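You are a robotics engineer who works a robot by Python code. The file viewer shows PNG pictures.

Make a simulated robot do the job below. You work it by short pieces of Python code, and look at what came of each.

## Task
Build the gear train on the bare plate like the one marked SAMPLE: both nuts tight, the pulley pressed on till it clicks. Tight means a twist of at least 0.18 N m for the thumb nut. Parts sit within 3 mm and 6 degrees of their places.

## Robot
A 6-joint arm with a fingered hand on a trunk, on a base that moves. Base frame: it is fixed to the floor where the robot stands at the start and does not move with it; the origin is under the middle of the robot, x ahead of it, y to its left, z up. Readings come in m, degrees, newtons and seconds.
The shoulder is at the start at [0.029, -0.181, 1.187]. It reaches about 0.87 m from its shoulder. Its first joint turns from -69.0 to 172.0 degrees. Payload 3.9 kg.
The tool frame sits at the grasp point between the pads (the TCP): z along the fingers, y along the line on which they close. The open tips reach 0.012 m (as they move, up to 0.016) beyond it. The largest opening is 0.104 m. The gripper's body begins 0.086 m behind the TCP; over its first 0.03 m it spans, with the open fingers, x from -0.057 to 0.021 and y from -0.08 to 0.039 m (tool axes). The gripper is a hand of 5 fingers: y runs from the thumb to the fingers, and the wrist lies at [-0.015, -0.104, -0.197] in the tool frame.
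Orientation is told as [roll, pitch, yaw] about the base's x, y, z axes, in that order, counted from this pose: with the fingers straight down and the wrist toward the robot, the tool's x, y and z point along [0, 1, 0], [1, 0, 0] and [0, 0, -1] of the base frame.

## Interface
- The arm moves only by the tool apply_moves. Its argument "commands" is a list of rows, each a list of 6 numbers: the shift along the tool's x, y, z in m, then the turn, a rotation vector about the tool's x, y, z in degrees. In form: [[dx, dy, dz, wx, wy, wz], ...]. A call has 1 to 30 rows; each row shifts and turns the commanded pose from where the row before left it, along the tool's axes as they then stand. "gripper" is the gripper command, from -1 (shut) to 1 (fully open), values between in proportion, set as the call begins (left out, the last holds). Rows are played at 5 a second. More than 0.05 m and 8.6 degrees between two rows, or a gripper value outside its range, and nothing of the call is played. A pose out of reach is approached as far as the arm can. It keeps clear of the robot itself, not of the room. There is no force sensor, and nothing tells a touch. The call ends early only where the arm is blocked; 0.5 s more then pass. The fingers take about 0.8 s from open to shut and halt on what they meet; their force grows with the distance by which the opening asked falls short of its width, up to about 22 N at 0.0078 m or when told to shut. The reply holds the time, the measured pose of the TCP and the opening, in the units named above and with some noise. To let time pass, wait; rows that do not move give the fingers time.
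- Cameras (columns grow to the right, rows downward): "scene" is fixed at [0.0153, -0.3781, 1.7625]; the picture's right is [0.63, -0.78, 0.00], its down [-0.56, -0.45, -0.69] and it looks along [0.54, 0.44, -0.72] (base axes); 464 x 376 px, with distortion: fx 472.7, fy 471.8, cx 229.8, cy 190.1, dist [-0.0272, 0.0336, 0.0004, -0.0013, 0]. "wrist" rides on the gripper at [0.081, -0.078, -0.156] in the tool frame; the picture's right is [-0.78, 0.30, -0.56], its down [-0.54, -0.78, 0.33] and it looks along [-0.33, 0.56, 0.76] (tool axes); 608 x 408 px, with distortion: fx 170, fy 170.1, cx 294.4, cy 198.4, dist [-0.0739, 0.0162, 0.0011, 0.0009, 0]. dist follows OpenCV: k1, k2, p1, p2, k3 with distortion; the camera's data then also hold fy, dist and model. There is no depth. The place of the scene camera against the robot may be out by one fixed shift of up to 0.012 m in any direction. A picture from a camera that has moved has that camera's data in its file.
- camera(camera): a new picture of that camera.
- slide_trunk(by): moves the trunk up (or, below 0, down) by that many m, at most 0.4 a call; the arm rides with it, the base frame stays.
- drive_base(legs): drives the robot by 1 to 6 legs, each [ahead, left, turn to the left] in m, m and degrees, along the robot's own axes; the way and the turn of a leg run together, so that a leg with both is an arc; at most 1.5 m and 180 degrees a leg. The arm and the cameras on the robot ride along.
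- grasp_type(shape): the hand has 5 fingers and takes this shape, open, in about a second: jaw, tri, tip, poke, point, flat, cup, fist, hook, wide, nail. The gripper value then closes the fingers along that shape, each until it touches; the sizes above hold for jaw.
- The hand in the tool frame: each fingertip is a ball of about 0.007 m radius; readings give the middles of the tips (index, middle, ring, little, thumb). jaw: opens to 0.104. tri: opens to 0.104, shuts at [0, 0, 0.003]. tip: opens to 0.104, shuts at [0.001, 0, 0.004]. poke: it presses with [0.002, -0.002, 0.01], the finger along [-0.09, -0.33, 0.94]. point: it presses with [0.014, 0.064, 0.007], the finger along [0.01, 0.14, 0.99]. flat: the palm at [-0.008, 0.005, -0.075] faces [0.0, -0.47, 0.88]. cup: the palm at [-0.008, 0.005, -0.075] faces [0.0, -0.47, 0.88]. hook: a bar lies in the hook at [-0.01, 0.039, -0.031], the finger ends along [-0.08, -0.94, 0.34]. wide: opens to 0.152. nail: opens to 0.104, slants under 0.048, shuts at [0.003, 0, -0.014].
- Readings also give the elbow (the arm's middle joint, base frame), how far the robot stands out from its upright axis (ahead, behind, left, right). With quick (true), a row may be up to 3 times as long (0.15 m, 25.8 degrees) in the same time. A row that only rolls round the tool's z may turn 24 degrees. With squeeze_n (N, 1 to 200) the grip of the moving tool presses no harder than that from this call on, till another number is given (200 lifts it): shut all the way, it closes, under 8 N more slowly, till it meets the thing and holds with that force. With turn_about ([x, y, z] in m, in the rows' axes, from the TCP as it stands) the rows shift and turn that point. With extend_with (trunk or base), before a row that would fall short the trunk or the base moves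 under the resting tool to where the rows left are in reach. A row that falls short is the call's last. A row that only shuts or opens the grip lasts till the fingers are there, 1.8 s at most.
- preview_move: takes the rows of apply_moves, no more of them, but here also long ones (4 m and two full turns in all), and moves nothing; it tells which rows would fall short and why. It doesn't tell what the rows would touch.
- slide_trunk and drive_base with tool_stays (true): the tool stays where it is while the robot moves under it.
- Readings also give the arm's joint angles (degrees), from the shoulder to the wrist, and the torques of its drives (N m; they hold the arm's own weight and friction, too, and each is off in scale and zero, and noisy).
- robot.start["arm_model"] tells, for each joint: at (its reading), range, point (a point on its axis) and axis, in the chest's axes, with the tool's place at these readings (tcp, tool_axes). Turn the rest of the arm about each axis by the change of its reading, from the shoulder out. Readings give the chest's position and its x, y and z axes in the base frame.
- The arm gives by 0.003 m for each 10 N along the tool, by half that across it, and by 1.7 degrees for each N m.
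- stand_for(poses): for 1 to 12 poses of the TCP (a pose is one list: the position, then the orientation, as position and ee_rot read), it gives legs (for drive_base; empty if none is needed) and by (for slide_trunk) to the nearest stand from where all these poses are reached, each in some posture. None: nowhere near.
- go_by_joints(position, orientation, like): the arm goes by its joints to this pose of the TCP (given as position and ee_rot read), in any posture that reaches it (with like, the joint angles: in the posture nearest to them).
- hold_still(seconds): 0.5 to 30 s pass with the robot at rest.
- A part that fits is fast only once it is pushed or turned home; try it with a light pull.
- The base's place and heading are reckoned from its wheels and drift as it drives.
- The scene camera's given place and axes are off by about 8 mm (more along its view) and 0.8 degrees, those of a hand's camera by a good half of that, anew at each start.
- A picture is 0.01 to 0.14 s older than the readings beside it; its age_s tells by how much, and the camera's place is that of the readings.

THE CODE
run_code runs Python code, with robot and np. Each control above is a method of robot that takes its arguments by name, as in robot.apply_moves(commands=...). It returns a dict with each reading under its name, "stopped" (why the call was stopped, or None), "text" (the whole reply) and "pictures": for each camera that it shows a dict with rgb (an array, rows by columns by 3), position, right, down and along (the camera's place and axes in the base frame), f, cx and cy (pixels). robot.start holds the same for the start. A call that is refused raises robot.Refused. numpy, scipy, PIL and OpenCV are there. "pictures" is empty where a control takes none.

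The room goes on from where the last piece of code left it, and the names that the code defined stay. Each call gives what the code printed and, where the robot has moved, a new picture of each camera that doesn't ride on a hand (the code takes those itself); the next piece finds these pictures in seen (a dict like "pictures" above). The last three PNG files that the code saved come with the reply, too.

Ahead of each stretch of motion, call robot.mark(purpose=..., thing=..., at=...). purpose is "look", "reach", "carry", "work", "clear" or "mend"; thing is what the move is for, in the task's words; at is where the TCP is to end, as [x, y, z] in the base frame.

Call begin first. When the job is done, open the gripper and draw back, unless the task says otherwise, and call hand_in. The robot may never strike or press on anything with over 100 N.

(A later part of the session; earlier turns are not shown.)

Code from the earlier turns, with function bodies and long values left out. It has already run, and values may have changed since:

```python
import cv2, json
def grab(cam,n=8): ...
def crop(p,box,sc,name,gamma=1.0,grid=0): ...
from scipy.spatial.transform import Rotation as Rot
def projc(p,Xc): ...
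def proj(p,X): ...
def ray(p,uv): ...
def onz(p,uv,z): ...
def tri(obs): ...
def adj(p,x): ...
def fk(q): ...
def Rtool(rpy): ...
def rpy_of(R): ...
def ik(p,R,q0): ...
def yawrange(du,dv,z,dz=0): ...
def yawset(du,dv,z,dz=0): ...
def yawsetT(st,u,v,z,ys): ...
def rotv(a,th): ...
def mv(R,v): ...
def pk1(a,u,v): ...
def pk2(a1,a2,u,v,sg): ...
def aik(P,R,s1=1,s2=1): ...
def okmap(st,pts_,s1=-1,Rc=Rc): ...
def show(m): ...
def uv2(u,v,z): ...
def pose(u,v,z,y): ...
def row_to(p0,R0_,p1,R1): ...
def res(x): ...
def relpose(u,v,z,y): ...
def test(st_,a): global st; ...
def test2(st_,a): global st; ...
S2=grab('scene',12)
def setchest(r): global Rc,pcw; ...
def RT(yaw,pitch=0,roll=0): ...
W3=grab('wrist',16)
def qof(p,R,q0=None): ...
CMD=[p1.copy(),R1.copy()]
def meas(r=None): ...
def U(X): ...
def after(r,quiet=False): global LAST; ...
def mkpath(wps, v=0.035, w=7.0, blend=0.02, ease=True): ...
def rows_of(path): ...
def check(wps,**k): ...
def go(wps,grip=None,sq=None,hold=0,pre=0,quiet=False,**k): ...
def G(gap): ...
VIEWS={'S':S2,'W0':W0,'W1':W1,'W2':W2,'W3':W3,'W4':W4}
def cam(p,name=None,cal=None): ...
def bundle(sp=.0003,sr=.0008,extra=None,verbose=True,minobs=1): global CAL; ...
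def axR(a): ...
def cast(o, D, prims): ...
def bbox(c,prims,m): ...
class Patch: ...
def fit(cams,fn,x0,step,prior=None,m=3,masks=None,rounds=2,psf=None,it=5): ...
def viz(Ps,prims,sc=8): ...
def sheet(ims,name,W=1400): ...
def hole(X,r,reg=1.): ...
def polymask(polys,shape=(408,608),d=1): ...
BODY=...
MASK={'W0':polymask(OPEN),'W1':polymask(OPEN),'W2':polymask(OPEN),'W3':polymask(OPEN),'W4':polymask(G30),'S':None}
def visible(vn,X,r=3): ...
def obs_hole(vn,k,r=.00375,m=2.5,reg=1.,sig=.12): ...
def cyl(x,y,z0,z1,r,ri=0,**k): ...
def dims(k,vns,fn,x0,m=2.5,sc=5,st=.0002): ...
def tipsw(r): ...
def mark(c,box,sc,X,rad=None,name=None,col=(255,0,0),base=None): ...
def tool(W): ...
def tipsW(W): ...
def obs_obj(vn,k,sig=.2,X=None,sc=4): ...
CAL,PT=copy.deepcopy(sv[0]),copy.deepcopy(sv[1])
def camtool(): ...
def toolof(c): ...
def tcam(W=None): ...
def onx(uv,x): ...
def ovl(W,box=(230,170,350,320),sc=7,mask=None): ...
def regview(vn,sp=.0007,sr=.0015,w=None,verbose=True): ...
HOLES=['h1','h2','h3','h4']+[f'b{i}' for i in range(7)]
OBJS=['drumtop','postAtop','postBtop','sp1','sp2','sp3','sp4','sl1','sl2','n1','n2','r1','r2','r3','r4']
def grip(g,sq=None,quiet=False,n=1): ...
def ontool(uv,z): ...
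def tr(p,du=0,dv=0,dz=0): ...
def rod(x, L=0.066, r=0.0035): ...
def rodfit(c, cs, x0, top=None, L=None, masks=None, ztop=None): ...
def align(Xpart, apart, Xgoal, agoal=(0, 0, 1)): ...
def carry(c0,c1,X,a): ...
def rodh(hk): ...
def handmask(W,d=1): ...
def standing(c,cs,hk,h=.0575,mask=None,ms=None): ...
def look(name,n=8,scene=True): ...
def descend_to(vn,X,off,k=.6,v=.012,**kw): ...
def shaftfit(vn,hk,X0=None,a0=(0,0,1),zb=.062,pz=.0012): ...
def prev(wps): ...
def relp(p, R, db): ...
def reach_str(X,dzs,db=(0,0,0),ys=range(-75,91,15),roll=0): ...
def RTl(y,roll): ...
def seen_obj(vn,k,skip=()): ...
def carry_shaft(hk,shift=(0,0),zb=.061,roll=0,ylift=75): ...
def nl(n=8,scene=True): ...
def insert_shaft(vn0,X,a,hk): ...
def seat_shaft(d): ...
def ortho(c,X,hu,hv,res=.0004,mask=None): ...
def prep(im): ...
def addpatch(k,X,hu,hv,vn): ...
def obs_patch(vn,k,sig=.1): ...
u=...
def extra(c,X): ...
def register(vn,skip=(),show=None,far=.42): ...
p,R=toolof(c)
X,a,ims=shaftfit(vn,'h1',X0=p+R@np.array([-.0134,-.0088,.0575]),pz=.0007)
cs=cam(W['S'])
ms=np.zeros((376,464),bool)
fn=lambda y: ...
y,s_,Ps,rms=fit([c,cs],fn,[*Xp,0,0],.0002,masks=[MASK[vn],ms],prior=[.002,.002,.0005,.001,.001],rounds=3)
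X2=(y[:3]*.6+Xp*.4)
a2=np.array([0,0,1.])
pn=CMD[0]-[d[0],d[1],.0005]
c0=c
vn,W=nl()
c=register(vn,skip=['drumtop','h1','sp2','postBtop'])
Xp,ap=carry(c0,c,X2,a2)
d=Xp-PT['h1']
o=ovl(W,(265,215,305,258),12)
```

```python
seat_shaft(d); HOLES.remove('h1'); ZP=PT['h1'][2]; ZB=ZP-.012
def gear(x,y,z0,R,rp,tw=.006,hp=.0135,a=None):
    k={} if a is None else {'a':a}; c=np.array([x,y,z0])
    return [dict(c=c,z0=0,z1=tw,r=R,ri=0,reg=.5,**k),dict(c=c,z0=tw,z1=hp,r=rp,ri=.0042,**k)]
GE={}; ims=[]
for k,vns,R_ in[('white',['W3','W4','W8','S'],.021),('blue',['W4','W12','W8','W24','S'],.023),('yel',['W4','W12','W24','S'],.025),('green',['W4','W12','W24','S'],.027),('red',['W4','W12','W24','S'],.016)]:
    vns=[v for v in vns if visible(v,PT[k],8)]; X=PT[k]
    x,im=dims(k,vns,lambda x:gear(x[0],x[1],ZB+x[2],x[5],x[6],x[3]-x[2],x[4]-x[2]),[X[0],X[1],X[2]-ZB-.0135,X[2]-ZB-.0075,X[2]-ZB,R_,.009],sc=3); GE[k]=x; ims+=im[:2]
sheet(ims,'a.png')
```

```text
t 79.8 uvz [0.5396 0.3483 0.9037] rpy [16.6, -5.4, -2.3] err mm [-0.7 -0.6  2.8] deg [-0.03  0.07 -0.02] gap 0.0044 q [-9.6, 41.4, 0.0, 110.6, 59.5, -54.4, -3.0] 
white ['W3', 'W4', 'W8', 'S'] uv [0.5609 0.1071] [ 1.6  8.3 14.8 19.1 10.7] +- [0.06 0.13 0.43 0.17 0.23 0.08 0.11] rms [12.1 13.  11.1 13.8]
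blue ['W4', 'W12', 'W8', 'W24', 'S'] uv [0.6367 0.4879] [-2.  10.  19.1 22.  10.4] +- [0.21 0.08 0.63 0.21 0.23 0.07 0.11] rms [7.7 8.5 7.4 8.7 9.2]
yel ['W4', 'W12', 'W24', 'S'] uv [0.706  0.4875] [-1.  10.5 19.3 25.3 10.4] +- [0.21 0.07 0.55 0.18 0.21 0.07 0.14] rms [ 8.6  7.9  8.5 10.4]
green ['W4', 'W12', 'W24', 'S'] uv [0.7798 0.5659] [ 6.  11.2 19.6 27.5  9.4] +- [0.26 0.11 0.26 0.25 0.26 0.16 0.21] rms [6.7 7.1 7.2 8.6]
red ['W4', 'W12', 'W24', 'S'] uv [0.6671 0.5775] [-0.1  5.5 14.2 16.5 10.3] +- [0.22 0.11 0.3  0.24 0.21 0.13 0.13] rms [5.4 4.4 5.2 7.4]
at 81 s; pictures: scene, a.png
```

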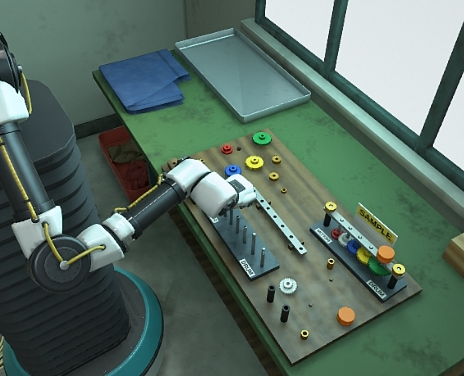

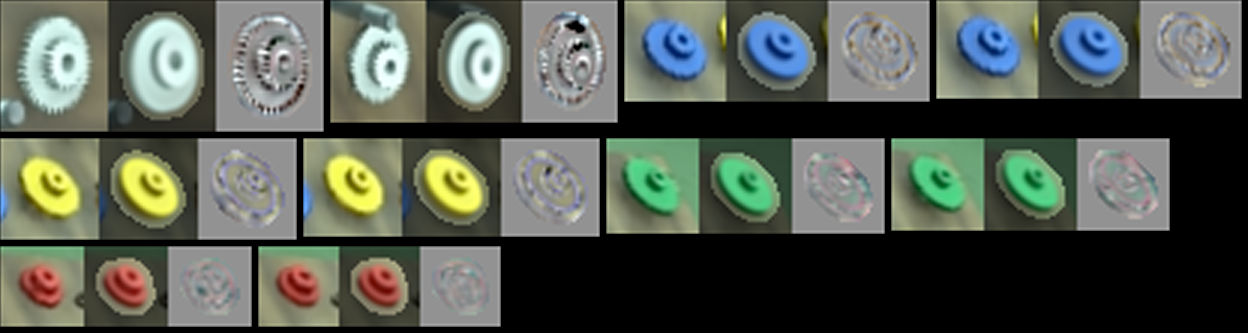

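```python
_extra2=extra
def extra(c,X):
    d=lambda a,b:np.linalg.norm((X[a]-X[b])[:2])
    return np.r_[_extra2(c,X),(d('h1','h2')-.029)/.0002,(d('h2','h3')-.032)/.0002,(d('h3','h4')-.035)/.0002,(d('h4','drumtop')-.038)/.0002]
sd=bundle(sp=.0007,sr=.0015,extra=extra,verbose=False); ZP=PT['h1'][2]; ZB=ZP-.012
print(CAL['m']*1e3,camtool()[0]); print({k:U(PT[k]).round(4).tolist() for k in('h1','h2','h3','h4','drumtop','postAtop','postBtop','sn1','sp1','sp2','sp3','sp4','sl1','n2','b0','b6')})
c3=cam(W3,'W3'); cs=cam(S2)
sA=tri([(c3,np.array([258,193.])),(cs,np.array([329.8,204.8]))])[0]; sB=onz(cs,(398,267.7),sA[2])[0]; print(U(sA),U(sB),np.linalg.norm(sA-sB),sA[2]-ZP)
def ring(o,c,box,sc,X,r,col=(255,255,0)):
    th=np.linspace(0,2*np.pi,60); u=(proj(c,X+np.c_[np.cos(th),np.sin(th),0*th]*r)-box[:2]+.5)*sc; cv2.polylines(o,[(u*16).astype(np.int32)],True,col,1,cv2.LINE_AA,4)
outs=[]
for c_,box,sc in[(cs,(315,195,410,295),8),(c3,(230,182,335,245),9)]:
    o=crop(c_,box,sc,None,.6); L=np.linalg.norm(PT['postAtop']-PT['postBtop']); e=(sB-sA)/np.linalg.norm(sB-sA)
    for i,(k,R_) in enumerate(zip(['h1','h2','h3','h4','drumtop'],[.016,.019,.022,.025,.028])):
        X=sA+e*np.linalg.norm((PT[k]-PT['postAtop'])[:2]); X[2]=ZP+.006+.0077*i; ring(o,c_,box,sc,X,R_+.0005,(255,0,255))
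    for X in(sA,sB): ring(o,c_,box,sc,np.r_[X[:2],ZP],.0077)
    outs.append(o)
sheet(outs,'a.png',1000)
```

```text
[-1.7425 -0.6704  3.8857 -2.4708  2.1987 -5.043 ] [ 0.0814 -0.0755 -0.1519]
{'h1': [0.5367, 0.3512, 0.8522], 'h2': [0.5365, 0.3224, 0.8522], 'h3': [0.5362, 0.2905, 0.8522], 'h4': [0.5359, 0.2556, 0.8522], 'drumtop': [0.5361, 0.2177, 0.9266], 'postAtop': [0.5371, 0.392, 0.9198], 'postBtop': [0.5355, 0.1768, 0.9198], 'sn1': [0.7425, 0.2065, 0.9227], 'sp1': [0.7213, 0.3608, 0.8457], 'sp2': [0.5238, -0.0085, 0.8536], 'sp3': [0.6792, 0.1052, 0.8614], 'sp4': [0.5679, 0.5404, 0.8758], 'sl1': [0.5101, 0.1002, 0.8868], 'n2': [0.7251, 0.4149, 0.8505], 'b0': [0.6422, 0.3861, 0.8579], 'b6': [0.641, 0.1712, 0.8579]}
[0.7428 0.2064 0.9225] [ 0.7585 -0.0092  0.9225] 0.21620094884466842 0.07030840561737084
at 81 s; pictures: a.png
```

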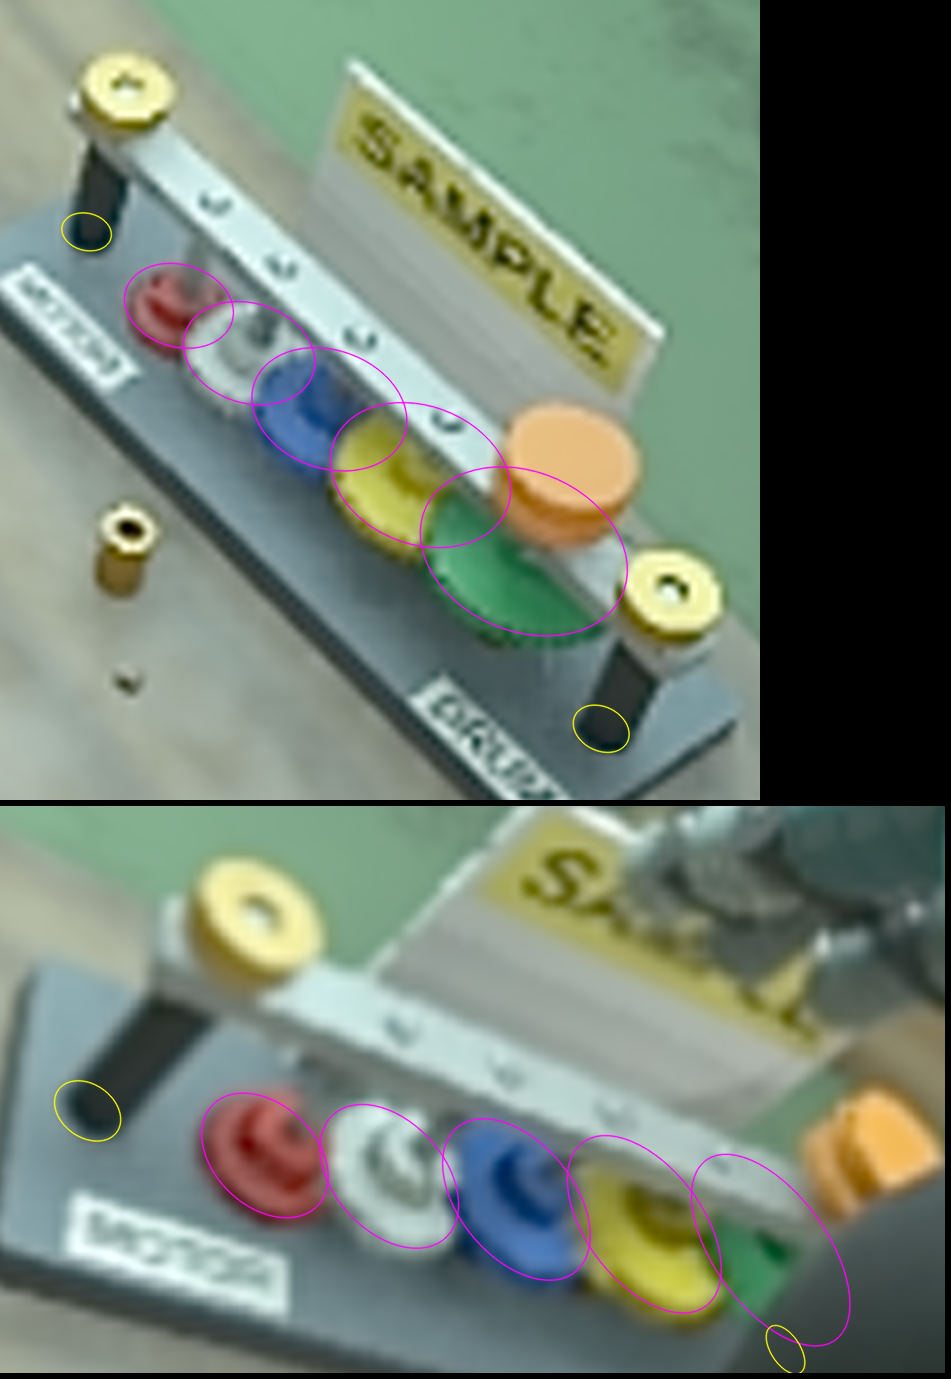

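```python
r=go([(tr(CMD[0],dz=.03),CMD[1],.015),(uv2(.54,.39,.955),RT(35))])
robot.mark(purpose='reach',thing='tallest spacer',at=tr(PT['sp4'],dz=-.002).tolist())
r=after(robot.grasp_type(shape='jaw'))
r=go([(uv2(.562,.50,.935),RT(52)),(tr(PT['sp4'],dz=.024),RT(55),.025)],grip=G(.028)); print(r['fingertips'])
vn,W=nl(); 
S4s=grab('scene',8); tops={}; ims=[]
for k in('h1','h2','h3','h4'): tops[k],im=standing(cam(S4s),None,k); ims+=im
o=ovl(W,(235,160,375,310),6,MASK[vn]); mark(cam(W),(235,160,375,310),6,PT['sp4'],.007,base=o); sheet([o]+ims,'a.png')
```

```text
t 83.8 uvz [0.5403 0.3892 0.955 ] rpy [0.3, -0.1, 12.6] err mm [ 0.3 -0.8  0. ] deg [ 0.3   0.09 -0.2 ] gap 0.0208 q [-0.9, 27.9, 0.0, 122.1, 40.7, -81.1, -13.2] 
t 84.7 uvz [0.5398 0.3895 0.9547] rpy [0.3, 0.0, 12.6] err mm [-0.2 -0.5 -0.3] deg [ 0.25  0.17 -0.2 ] gap 0.0931 q [-0.9, 27.8, 0.0, 122.1, 40.7, -81.1, -13.3] 
t 87.5 uvz [0.5682 0.5406 0.8989] rpy [0.0, 0.0, 32.5] err mm [ 0.2  0.2 -0.9] deg [ 0.   0.  -0.3] gap 0.0293 q [10.2, -6.3, 0.0, 105.5, 21.8, -91.0, -46.0] 
[[0.0064, 0.0211, 0.004], [-0.0109, 0.0214, 0.0037], [-0.027, 0.0208, -0.0001], [-0.0422, 0.0247, -0.0118], [0.0001, -0.0214, 0.0032]]
W34 tips [[6.4, 21.1, 4.0], [-10.9, 21.4, 3.7], [0.1, -21.4, 3.2]]
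h1 foot mm [-0.6 -0.2] top mm [-2.8  0.7 60.9] rms [5.6]
h2 foot mm [-0.1 -0.7] top mm [ 2.2  1.9 55.8] rms [5.4]
h3 foot mm [-0.7 -0.4] top mm [ 0.8  1.3 57.6] rms [5.3]
h4 foot mm [-0.4 -0.3] top mm [ 0.4  0.8 58.2] rms [6.2]
at 88 s; pictures: scene, a.png
```

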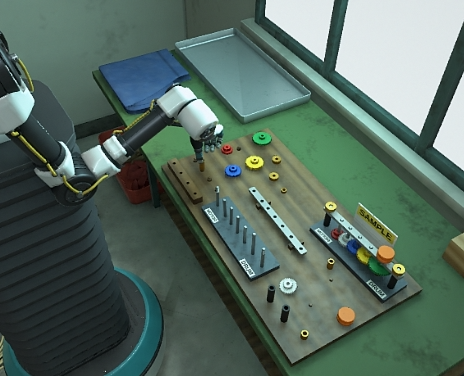

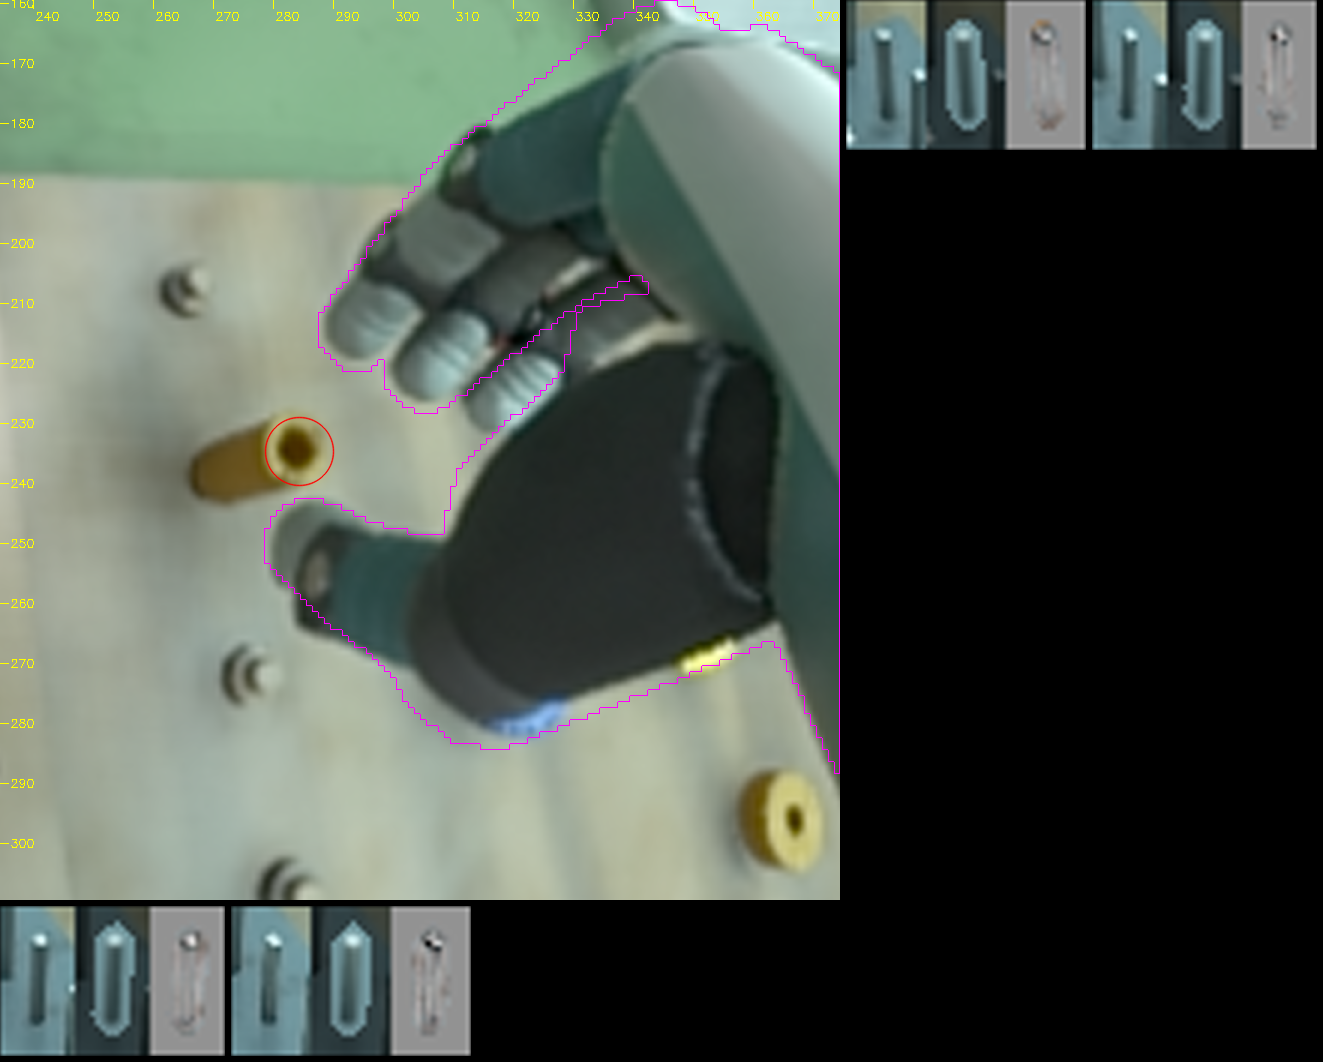

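```python
OBJS[:]=[k for k in OBJS if k not in('n1','n2')]
c=register(vn,skip=[]); 
r=descend_to(vn,PT['sp4'],(-.002,0,-.004),k=.4)
vn,W=nl(scene=False); s_,im=seen_obj(vn,'sp4')
sheet([im,ovl(W,(260,195,325,260),8)],'a.png')
```

```text
W34 n 5 rms 0.05 [] true tool [0.5675 0.5406 0.8997] vs cam [ 0.2 -0.6  0.4] vs reading [-0.7  0.1  0.8] vs cmd [-0.5  0.2 -0.1]
t 88.7 uvz [0.5653 0.5404 0.8717] rpy [0.1, 0.1, 32.5] err mm [-1.2 -1.1 -0.1] deg [-0.02  0.14 -0.3 ] gap 0.0293 q [8.9, -5.9, 0.0, 101.8, 22.3, -86.4, -47.8] 
W35 tips [[6.4, 21.1, 4.0], [-10.9, 21.4, 3.7], [0.1, -21.4, 3.2]]
W35 n 3 rms 0.06 [] true tool [0.5655 0.5409 0.8726] vs cam [0.5 0.1 0.3] vs reading [0.2 0.5 0.9] vs cmd [-1.  -0.6  0.8]
sp4 seen [-1.8  1.7 -3.2] map [-2.3  1.  -3.2]
at 89 s; pictures: scene, a.png
```

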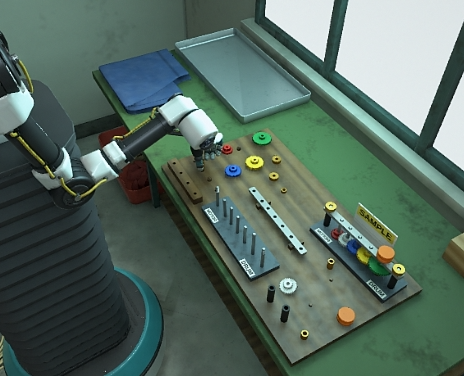

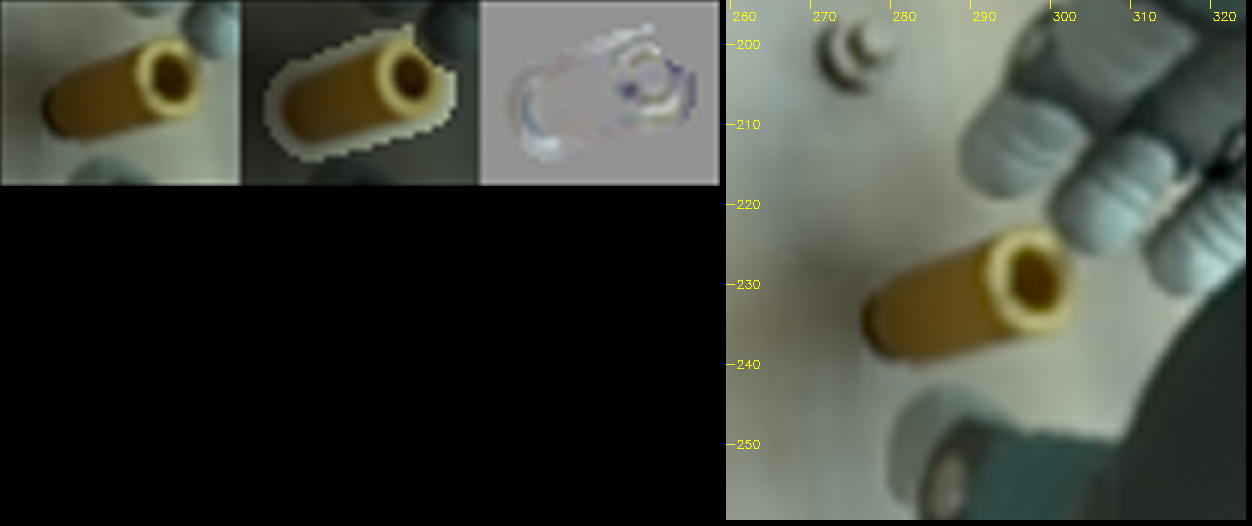

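```python
r=grip(-1,5); print(r['fingertips']); vn,W=nl(6,False)
sheet([ovl(VIEWS['W35'],(270,205,320,255),12),ovl(W,(270,205,320,255),12)],'a.png')
```

```text
t 90.5 uvz [0.5653 0.5407 0.872 ] rpy [0.1, 0.1, 32.5] err mm [-1.2 -0.7  0.2] deg [-0.02  0.14 -0.3 ] gap 0.0063 q [8.9, -5.9, 0.0, 101.8, 22.3, -86.4, -47.8] 
[[0.0069, 0.0092, 0.0044], [-0.0114, 0.0084, 0.0042], [-0.027, 0.0047, 0.0015], [-0.043, 0.0047, -0.0117], [0.0, -0.0133, 0.004]]
W36 tips [[6.9, 9.2, 4.4], [-11.4, 8.4, 4.2], [0.0, -13.3, 4.0]]
at 90 s; pictures: scene, a.png
```

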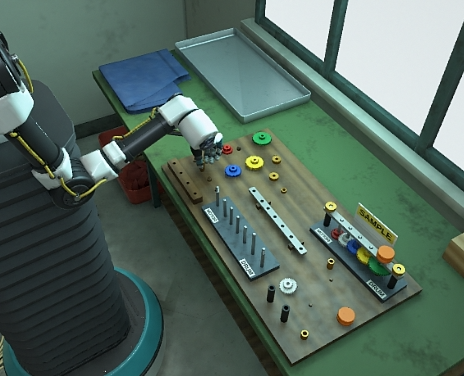

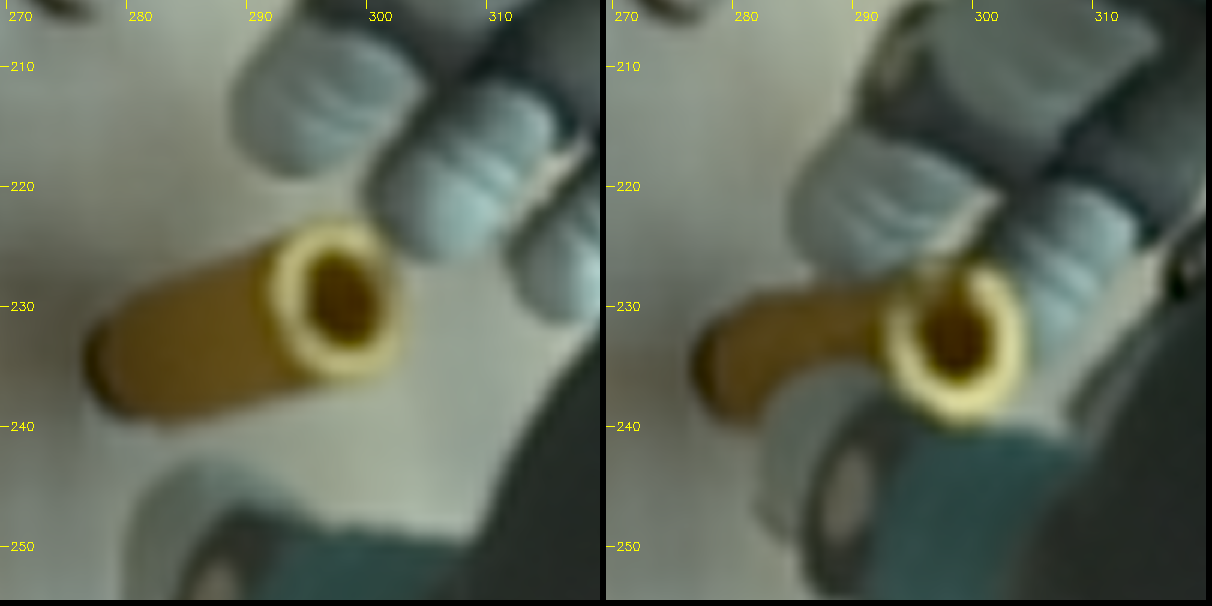

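```python
OBJS.remove('sp4'); p0=CMD[0].copy(); Rg=CMD[1]; D_=PT['drumtop']
robot.mark(purpose='carry',thing='tallest spacer',at=[D_[0],D_[1],ZP+.027])
r=go([(tr(p0,dz=.014),Rg,.008),(tr(p0,0,-.01,.05),RT(52),.025),(uv2(.565,.42,.962),RT(42)),(uv2(.548,.27,.969),RT(26)),(tr(D_,dz=.041),RT(20),.02)])
vn,W=nl(); c=register(vn,skip=['drumtop','postBtop']); p,R=toolof(c)
u=proj(cam(S2),p)[0].astype(int)
sheet([ovl(W,(250,205,320,265),11),crop(W['S'],(u[0]-18,u[1]-10,u[0]+18,u[1]+30),14,None,.7,10)],'a.png')
```

```text
Traceback (most recent call last):
  File "code80", line 4, in <module>
    r=go([(tr(p0,dz=.014),Rg,.008),(tr(p0,0,-.01,.05),RT(52),.025),(uv2(.565,.42,.962),RT(42)),(uv2(.548,.27,.969),RT(26)),(tr(D_,dz=.041),RT(20),.02)])
  File "code26", line 31, in go
    if 'would fall short' in t: raise Exception(t)
                                ^^^^^^^^^^^^^^^^^^
Exception: would fall short: row 15 (row 15: the arm can't take that pose from this posture; short by 0.009 m and 1.0 degrees; another posture of the arm reaches the last pose; with extend_with the robot looks for a place from which the rows are in reach)
fingertips at the last pose, as now bent (base frame): [[0.587, 0.005, 0.964], [0.587, -0.013, 0.964], [0.581, -0.028, 0.967], [0.582, -0.044, 0.98], [0.565, -0.001, 0.965]]
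at 90 s; pictures: scene
```

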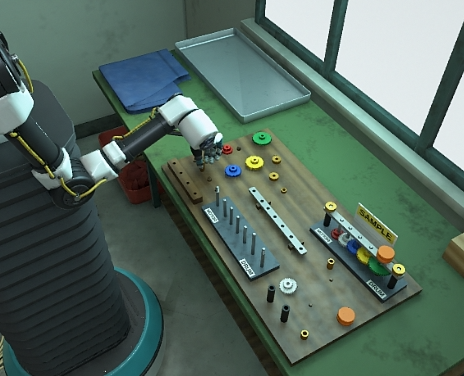

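```python
def ikmap(X,z,ys=range(-70,101,10),roll=0,pitch=0):
    s=''
    for y in ys:
        q,m,e=qof(np.r_[X[:2],z],RT(y,pitch)@Rot.from_euler('y',roll,degrees=True).as_matrix(),[-10,45,0,110,45,-60,0]); s+=f'{int(q[1]):4d}' if e<.0005 else '   .'
    return s
print('            '+''.join(f'{y:4d}' for y in range(-70,101,10)))
for k in('postAtop','h2','h3','h4','drumtop','postBtop'):
    for z in(.88,.93,.95,.97,.985): print(k.ljust(8),z,ikmap(PT[k],z))
```

```text
-70 -60 -50 -40 -30 -20 -10   0  10  20  30  40  50  60  70  80  90 100
postAtop 0.88  -11 -10  -9  -7  -5  -1   3   7  11  16  20  23  25  26  26  25  24  22
postAtop 0.93  -12 -12 -10  -8  -5  -2   3   8  14  19  24  27  30  31  31  29  28  25
postAtop 0.95  -13 -12 -11  -9  -6  -2   3   9  15  20  26  29  32  33  32  31  29  27
postAtop 0.97  -13 -13 -11  -9  -6  -2   3   9  16  22  27  32  34  35  34  33  31  28
postAtop 0.985  -13 -13 -12  -9  -6  -2   4  10  17  23  29  33  36  36  36  34  32  29
h2       0.88    1   2   4   7  11  15  19  24  28  32  36  38  39  39  37  35  33  31
h2       0.93    1   3   5   8  12  17  23  29  34  39  43  45  46  45  43  41  38  35
h2       0.95    1   3   5   9  13  19  25  31  37  43  47  49  49  48  46  43  40  36
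h2       0.97    1   3   6   9  14  20  27  34  41  46  50  52  52  51  48  45  42  38
h2       0.985    1   3   6  10  15  21  28  36  43  49  54  56  55  53  50  47  43  39
h3       0.88    6   8  11  14  18  22  27  31  36  39  42  44  44  43  41  39  36  34
h3       0.93    7   9  12  16  21  26  32  38  43  48  51  52  52  50  47  44  41  38
h3       0.95    8  10  13  17  22  28  35  41  47  52  55  56  55  53  50  47  43  40
h3       0.97    8  10  14  18  24  31  38  45  52  57  60  61  59  56  53  49  45  42
h3       0.985    8  11  14  19  25  32  40  49  56  62  65  65  62  59  55  51  47  43
h4       0.88   13  15  18  21  25  30  34  39  43  46  48  49  48  47  45  42  39  36
h4       0.93   14  17  21  25  30  36  42  48  53  56  58  58  57  54  51  48  44  41
h4       0.95   15  18  22  27  33  39  46  52  58  62  64  63  61  57  54  50  46  43
h4       0.97   16  19  23  28  35  42  51  58  65  70  71  69  65  61  57  52  48  44
h4       0.985   16  20  24  30  37  45  55  64  74   .  80  74  69  64  59  54  50  46
drumtop  0.88   19  22  25  29  33  37  42  46  49  52  53  53  52  49  47  44  41  38
drumtop  0.93   22  25  29  34  40  46  52  57  61  64  64  63  60  57  53  50  46  43
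drumtop  0.95   23  27  31  37  43  50  57  64  69  71  71  68  64  60  56  52  48  44
drumtop  0.97   24  28  33  40  47  56  65  76   .   .  82  75  69  64  59  54  50  46
drumtop  0.985   25  29  35  42  50  61   .   .   .   .   .  81  73  66  61  56  52  48
postBtop 0.88   26  29  32  36  40  45  48  52  55  57  57  56  54  51  48  45  42  39
postBtop 0.93   30  34  38  44  49  55  61  66  69  70  69  66  62  58  54  51  47  44
postBtop 0.95   31  36  41  47  54  62  69  77  83  80  76  71  66  61  57  53  49  45
postBtop 0.97   33  38  44  51  60  73   .   .   .   .  90  77  70  64  60  55  51  47
postBtop 0.985   34  40  46  55  67   .   .   .   .   .   .  83  74  67  61  57  52  48
at 90 s; pictures: none, as the robot has not moved
```

```python
r=go([(tr(p0,dz=.014),Rg,.008),(tr(p0,0,-.01,.05),RT(53),.025),(uv2(.565,.42,.962),RT(50)),(uv2(.548,.27,.969),RT(46)),(tr(D_,dz=.041),RT(45),.02)])
vn,W=nl(); c=register(vn,skip=['drumtop','postBtop']); p,R=toolof(c)
u=proj(cam(S2),p)[0].astype(int)
sheet([ovl(W,(250,205,320,265),11),crop(W['S'],(u[0]-18,u[1]-10,u[0]+18,u[1]+30),14,None,.7,10)],'a.png')
```

```text
t 94.0 uvz [0.5354 0.2161 0.9676] rpy [0.1, 0.1, 23.1] err mm [-0.7 -1.6 -0. ] deg [-0.    0.14  0.3 ] gap 0.0069 q [-11.4, 72.9, 0.0, 103.8, 91.8, -51.5, -36.8] 
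W37 tips [[6.9, 9.2, 4.4], [-11.3, 9.2, 4.1], [1.3, -12.5, 3.0]]
W37 n 12 rms 0.11 [] true tool [0.5352 0.2168 0.9679] vs cam [ 0.3  1.4 -0. ] vs reading [-0.2  0.7  0.3] vs cmd [-0.9 -0.9  0.3]
at 94 s; pictures: scene, a.png
```

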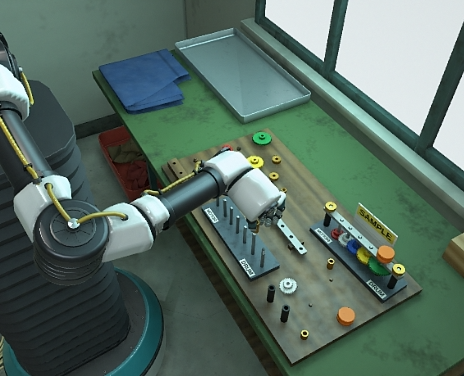

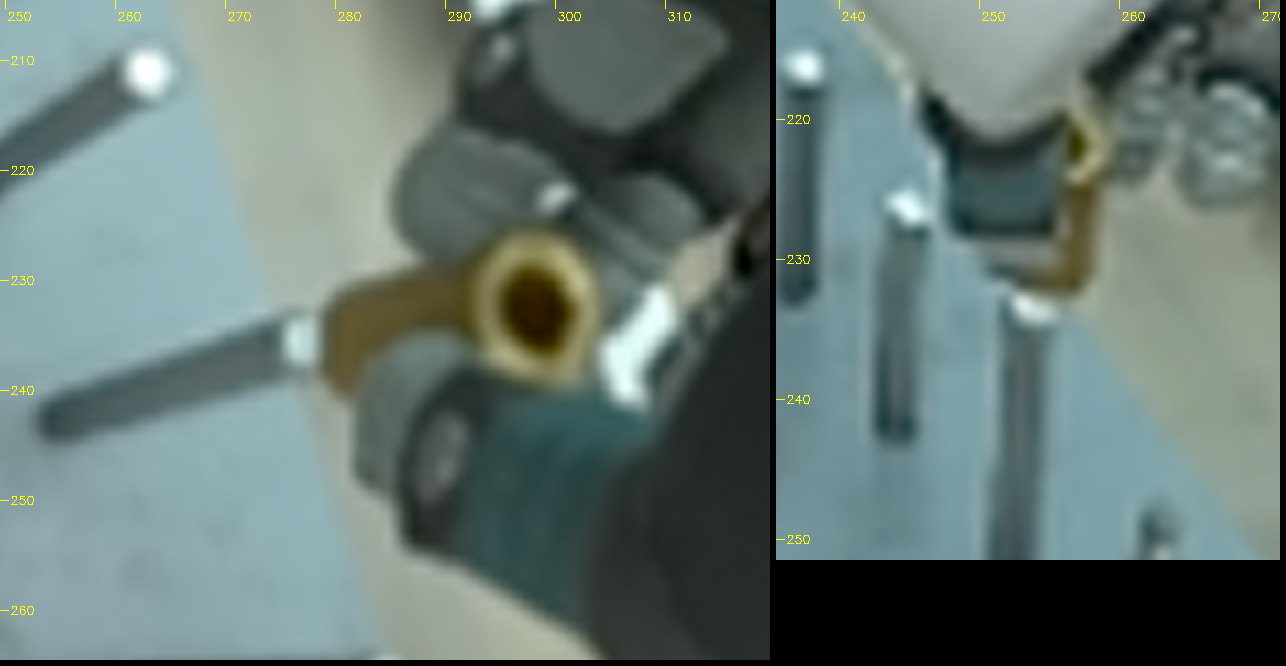

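```python
def chroma(c,kind='brass',lum=.15):
    I=c['rgb']; q=dict(c); L=I.mean(-1)
    if kind=='brass': q['rgb']=np.stack([I[...,0]-I[...,2],I[...,1]-I[...,2],L*lum],-1)*1.5+60
    else: q['rgb']=(I-L[...,None])*1.5+L[...,None]*lum+100
    return q
def thumbmask(W,d=1,ztop=None):
    c=tcam(W); t=W['tips'][4]; th=np.linspace(0,2*np.pi,20); polys=[BODY]
    def circ(X,r): X=np.array(X); u=proj(c,X)[0]; return u+np.c_[np.cos(th),np.sin(th)]*r/np.linalg.norm(X-c['position'])*170
    def hull(*a): polys.append(cv2.convexHull(np.concatenate(a).astype(np.float32))[:,0].round())
    ip=np.array([t[0],t[1]*.85-.012,-.016]); mc=np.array([0,t[1]*.5-.032,-.05])
    hull(circ(t+[0,-.001,.001],.0065),circ(ip,.0075)); hull(circ(ip,.0075),circ(mc,.010)); hull(circ(mc,.013),circ(mc*[1,.6,1.7],.016))
    return polymask(polys,d=d)
def tube(y,h,r=.007,ri=.0044):   # y: top centre, tilt
    return [dict(c=np.array(y[:3]),a=(y[3]*40,y[4]*40,1),z0=-h,z1=0,r=r,ri=ri)]
def tubefit(vn,h,top_t,r=.007,ri=.0044,kind='brass',a0=(0,0,1),pz=.0002,ptilt=.003,lum=.15,mask=None):
    W=VIEWS[vn]; c=cam(W,vn); p,R=toolof(c); T0=p+R@np.array(top_t); m=thumbmask(W,0) if mask is None else mask
    fn=lambda y:tube(y,h,r,ri); y,s_,Ps,rms=fit([chroma(c,kind,lum) if kind else c],fn,[*T0,a0[0]/40,a0[1]/40],.0002,masks=[m],prior=[.003,.003,pz,ptilt,ptilt],rounds=3,m=2)
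    a=np.r_[y[3:]*40,1]; a/=np.linalg.norm(a); B=y[:3]-a*h
    print('tool top',(R.T@(y[:3]-p)*1e3).round(1),'bottom',(R.T@(B-p)*1e3).round(1),'axis',U(a),'sd',(s_*1e3).round(2),'rms',rms.round(1)); return B,a,viz(Ps,fn(y),8)
B,a,ims=tubefit('W37',.030,(-.004,-.001,-.0032)); print('bottom vs shaft top',U(B-PT['drumtop'])*1e3)
cs=cam(W['S']); box=(235,210,270,245); o=crop(cs,box,14,None,.7,10); ring(o,cs,box,14,B,.007,(255,0,255)); ring(o,cs,box,14,B+a*.03,.007,(255,0,255)); ring(o,cs,box,14,PT['drumtop'],.0035)
box=(265,215,310,250); o2=ovl(W,box,14); ring(o2,c,box,14,B,.007,(255,0,255)); ring(o2,c,box,14,B+a*.03,.007,(255,0,255)); ring(o2,c,box,14,PT['drumtop'],.0035,(255,0,0))
sheet(ims+[o,o2],'a.png')
```

```text
tool top [-3.5 -1.  -3.2] bottom [-2.9 -0.7 26.7] axis [ 0.0105 -0.0202  0.9997] sd [0.2  0.14 0.19 0.35 0.33] rms [5.6]
bottom vs shaft top [ 0.531  -3.5001 14.5334]
at 94 s; pictures: a.png
```

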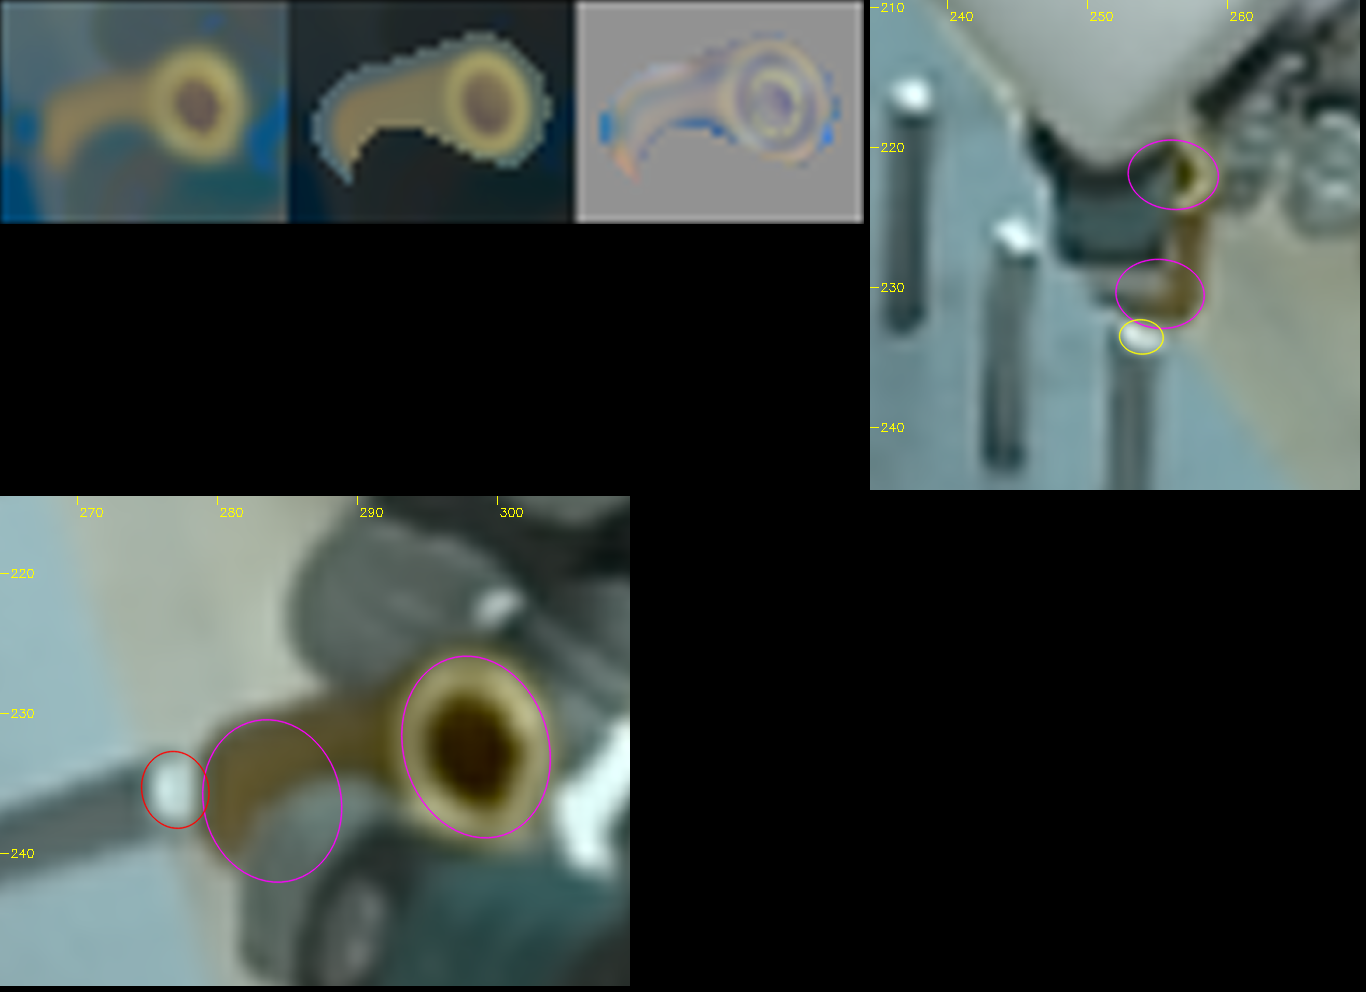

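```python
SKIP=['drumtop','postBtop','postAtop']
def over(vn0,B,a,top,h=.003,skip=SKIP,rot=1.):
    aa=a*rot+np.array([0,0,1.])*(1-rot); pn,Rn=align(B,aa,tr(top,dz=h)); dz=CMD[0][2]-pn[2]
    wp=[(tr(pn,dz=min(dz*.6,.012)),Rn,.006),(pn,Rn,.005)] if dz>.005 else [(pn,Rn,.004)]
    go(wp,w=2.5); vn,W=nl(); c=register(vn,skip=skip); Bp,ap=carry(cam(VIEWS[vn0],vn0),c,B,a); print('pred vs top',(U(Bp-top)*1e3).round(2),U(ap)); return vn,Bp,ap
def start(vn0,B,a,top,depth=.005,skip=SKIP):
    d=B-top; pn=CMD[0]-[d[0],d[1],.001]; go([(pn,CMD[1],.002),(tr(pn,dz=-d[2]+.001-depth),CMD[1],.003)])
    vn,W=nl(); c=register(vn,skip=skip); Bp,ap=carry(cam(VIEWS[vn0],vn0),c,B,a); print('pred vs top',(U(Bp-top)*1e3).round(2),U(ap)); return vn,Bp,ap
def cmp(vns,box=(268,210,318,252),sc=9): return [ovl(VIEWS[v],box,sc) for v in vns]
v0=vn; v1,B1,a1=over(v0,B,a,PT['drumtop']); B1f,a1f,ims=tubefit(v1,.030,(-.0035,-.001,-.0032)); print(U(B1f-PT['drumtop'])*1e3)
if np.linalg.norm(B1f-B1)<.0012:
    v2,B2,a2=start(v1,(B1+B1f)/2,a1,PT['drumtop']); B2f,a2f,ims=tubefit(v2,.030,(-.0035,-.001,-.0032)); sheet(cmp([v0,v1,v2]),'a.png')
else: sheet(cmp([v0,v1])+ims,'a.png')
```

```text
t 95.2 uvz [0.5346 0.2209 0.9572] rpy [-1.1, 0.2, 22.7] err mm [-0.7 -0.9  1.2] deg [ 0.24 -0.04 -0.1 ] gap 0.0069 q [-12.0, 70.2, 0.0, 104.6, 87.4, -51.0, -35.8] 
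W38 tips [[6.9, 9.2, 4.4], [-11.3, 9.2, 4.1], [1.3, -12.5, 3.0]]
W38 n 11 rms 0.14 [] true tool [0.5344 0.2212 0.9559] vs cam [-0.4 -0.5 -1.3] vs reading [-0.1  0.3 -1.3] vs cmd [-0.8 -0.6 -0.2]
pred vs top [0.22 0.43 2.54] [-0.0065 -0.0036  1.    ]
tool top [-3.4 -1.3 -3.3] bottom [-2.5 -1.  26.7] axis [ 0.0031 -0.0124  0.9999] sd [0.22 0.14 0.19 0.38 0.31] rms [5.5]
[-0.3067  0.559   2.5648]
t 96.3 uvz [0.5354 0.2213 0.9506] rpy [-1.2, 0.3, 22.8] err mm [0.  0.  2.1] deg [ 0.1  -0.04  0.  ] gap 0.0074 q [-11.2, 68.2, 0.0, 103.8, 86.0, -52.2, -36.5] 
W39 tips [[6.9, 9.2, 4.4], [-11.3, 9.2, 4.1], [-0.1, -13.6, 1.9]]
W39 n 11 rms 0.07 [] true tool [0.5344 0.2211 0.949 ] vs cam [ 0.1  0.6 -1.4] vs reading [-0.9 -0.2 -1.6] vs cmd [-0.9 -0.2  0.5]
pred vs top [-0.07  0.38 -4.29] [-0.0059 -0.0034  1.    ]
tool top [-3.6 -1.6 -3.3] bottom [-3.5 -1.9 26.7] axis [-0.0036  0.024   0.9997] sd [0.21 0.18 0.19 0.42 0.29] rms [6.5]
at 96 s; pictures: scene, a.png
```

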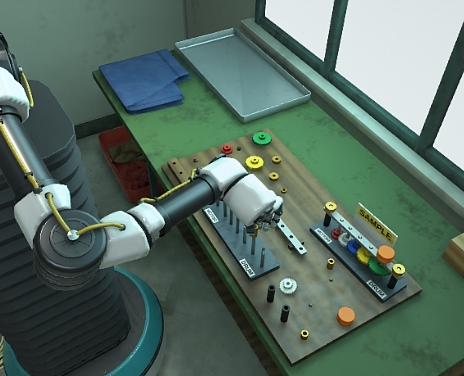

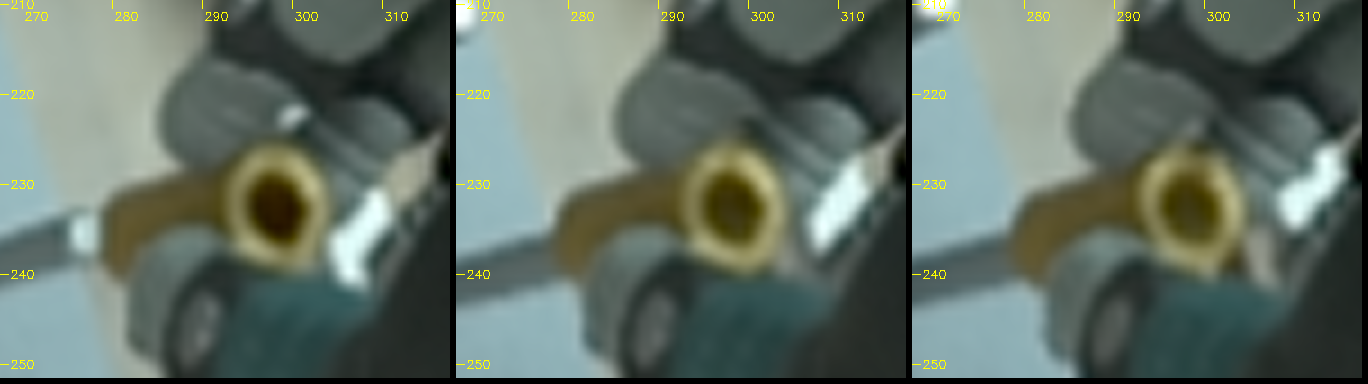

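```python
g=B2f+a2f*.023; d=g-PT['drumtop']; print(U(d)*1e3); dz=B2f[2]-ZP-.0005
pn=CMD[0]-[d[0],d[1],.006]
r=go([(pn,CMD[1],.004),(tr(pn,dz=-dz+.012),CMD[1],.012),(tr(pn,dz=-dz+.006),CMD[1],.005)])
vn,W=nl(); c=register(vn,skip=SKIP); Bp,ap=carry(cam(VIEWS[v2],v2),c,B2f,a2f); Bf,af,ims=tubefit(vn,.030,(-.0035,-.001,-.0032)); print(U(Bp-np.r_[PT['drumtop'][:2],ZP])*1e3,U(Bf-np.r_[PT['drumtop'][:2],ZP])*1e3)
sheet([ovl(W,(255,190,345,270),9)],'a.png')
```

```text
[-0.2735 -0.4139 18.7207]
t 98.5 uvz [0.5359 0.221  0.8799] rpy [-1.2, 0.3, 22.8] err mm [ 0.3 -0.7  1.1] deg [ 0.1  -0.04  0.  ] gap 0.0075 q [-5.4, 52.8, 0.0, 94.5, 76.7, -58.5, -45.6] 
W40 tips [[6.9, 9.2, 4.4], [-11.3, 9.2, 4.1], [-0.4, -13.9, 2.9]]
W40 n 9 rms 0.1 [] true tool [0.5349 0.2215 0.8794] vs cam [-0.4  0.6  0.7] vs reading [-1.   0.5 -0.5] vs cmd [-0.7 -0.1  0.6]
tool top [-3.4 -1.3 -3.2] bottom [-2.9 -2.7 26.7] axis [0.033  0.0348 0.9988] sd [0.27 0.19 0.2  0.46 0.33] rms [5.8]
[ 0.3079 -0.4673  0.5338] [-0.7067 -0.5378  0.5137]
at 99 s; pictures: scene, a.png
```

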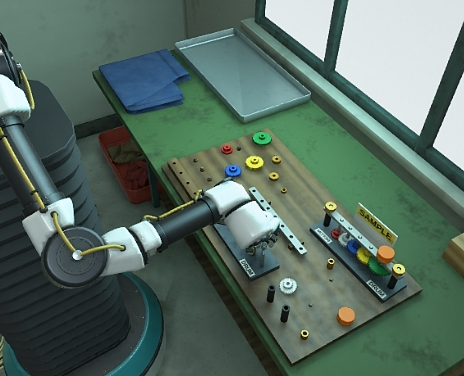

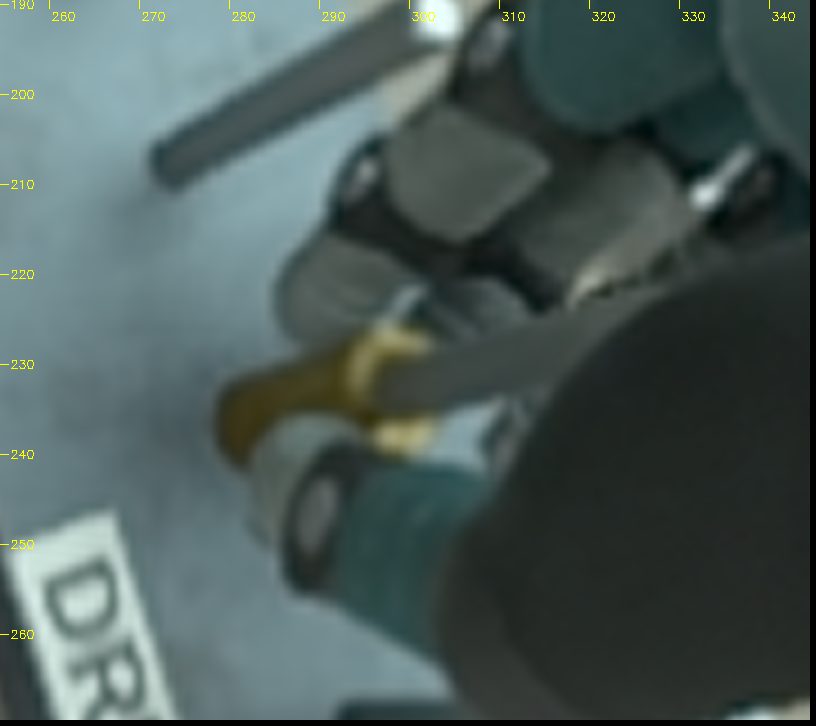

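```python
robot.mark(purpose='clear',thing='tallest spacer',at=np.r_[CMD[0][:2],.945].tolist())
r=grip(G(.026),quiet=True); OBJS.remove('drumtop')
robot.mark(purpose='reach',thing='second tallest spacer',at=tr(PT['sp3'],dz=-.003).tolist())
wp=[(np.r_[CMD[0][:2],.943],CMD[1],.02),(uv2(.59,.19,.95),RT(15)),(uv2(.655,.13,.94),RT(-45)),(tr(PT['sp3'],-.003,0,.028),RT(-65),.02)]
r=go(wp,w=8); vn,W=nl(); c=register(vn,skip=['sp3'])
crop(W,(0,0,608,408),2,'a.png',.8); o=ovl(W,(180,130,360,300),6); mark(c,(180,130,360,300),6,PT['sp3'],.007,'b.png',base=o)
```

```text
t 104.7 uvz [0.6771 0.1045 0.8899] rpy [0.1, 0.1, -87.0] err mm [ 0.9 -0.7  0.5] deg [ 0.13 -0.05  0.2 ] gap 0.0263 q [33.9, 24.7, 0.0, 49.3, -11.6, -65.0, 61.1] 
W41 tips [[5.8, 19.8, 3.8], [-11.9, 20.2, 3.8], [-0.1, -21.2, 2.6]]
W41 n 4 rms 0.17 [] true tool [0.6761 0.1044 0.8901] vs cam [-0.2 -0.6 -0.6] vs reading [-1.  -0.1  0.2] vs cmd [-0.1 -0.8  0.6]
at 105 s; pictures: scene, a.png, b.png
```

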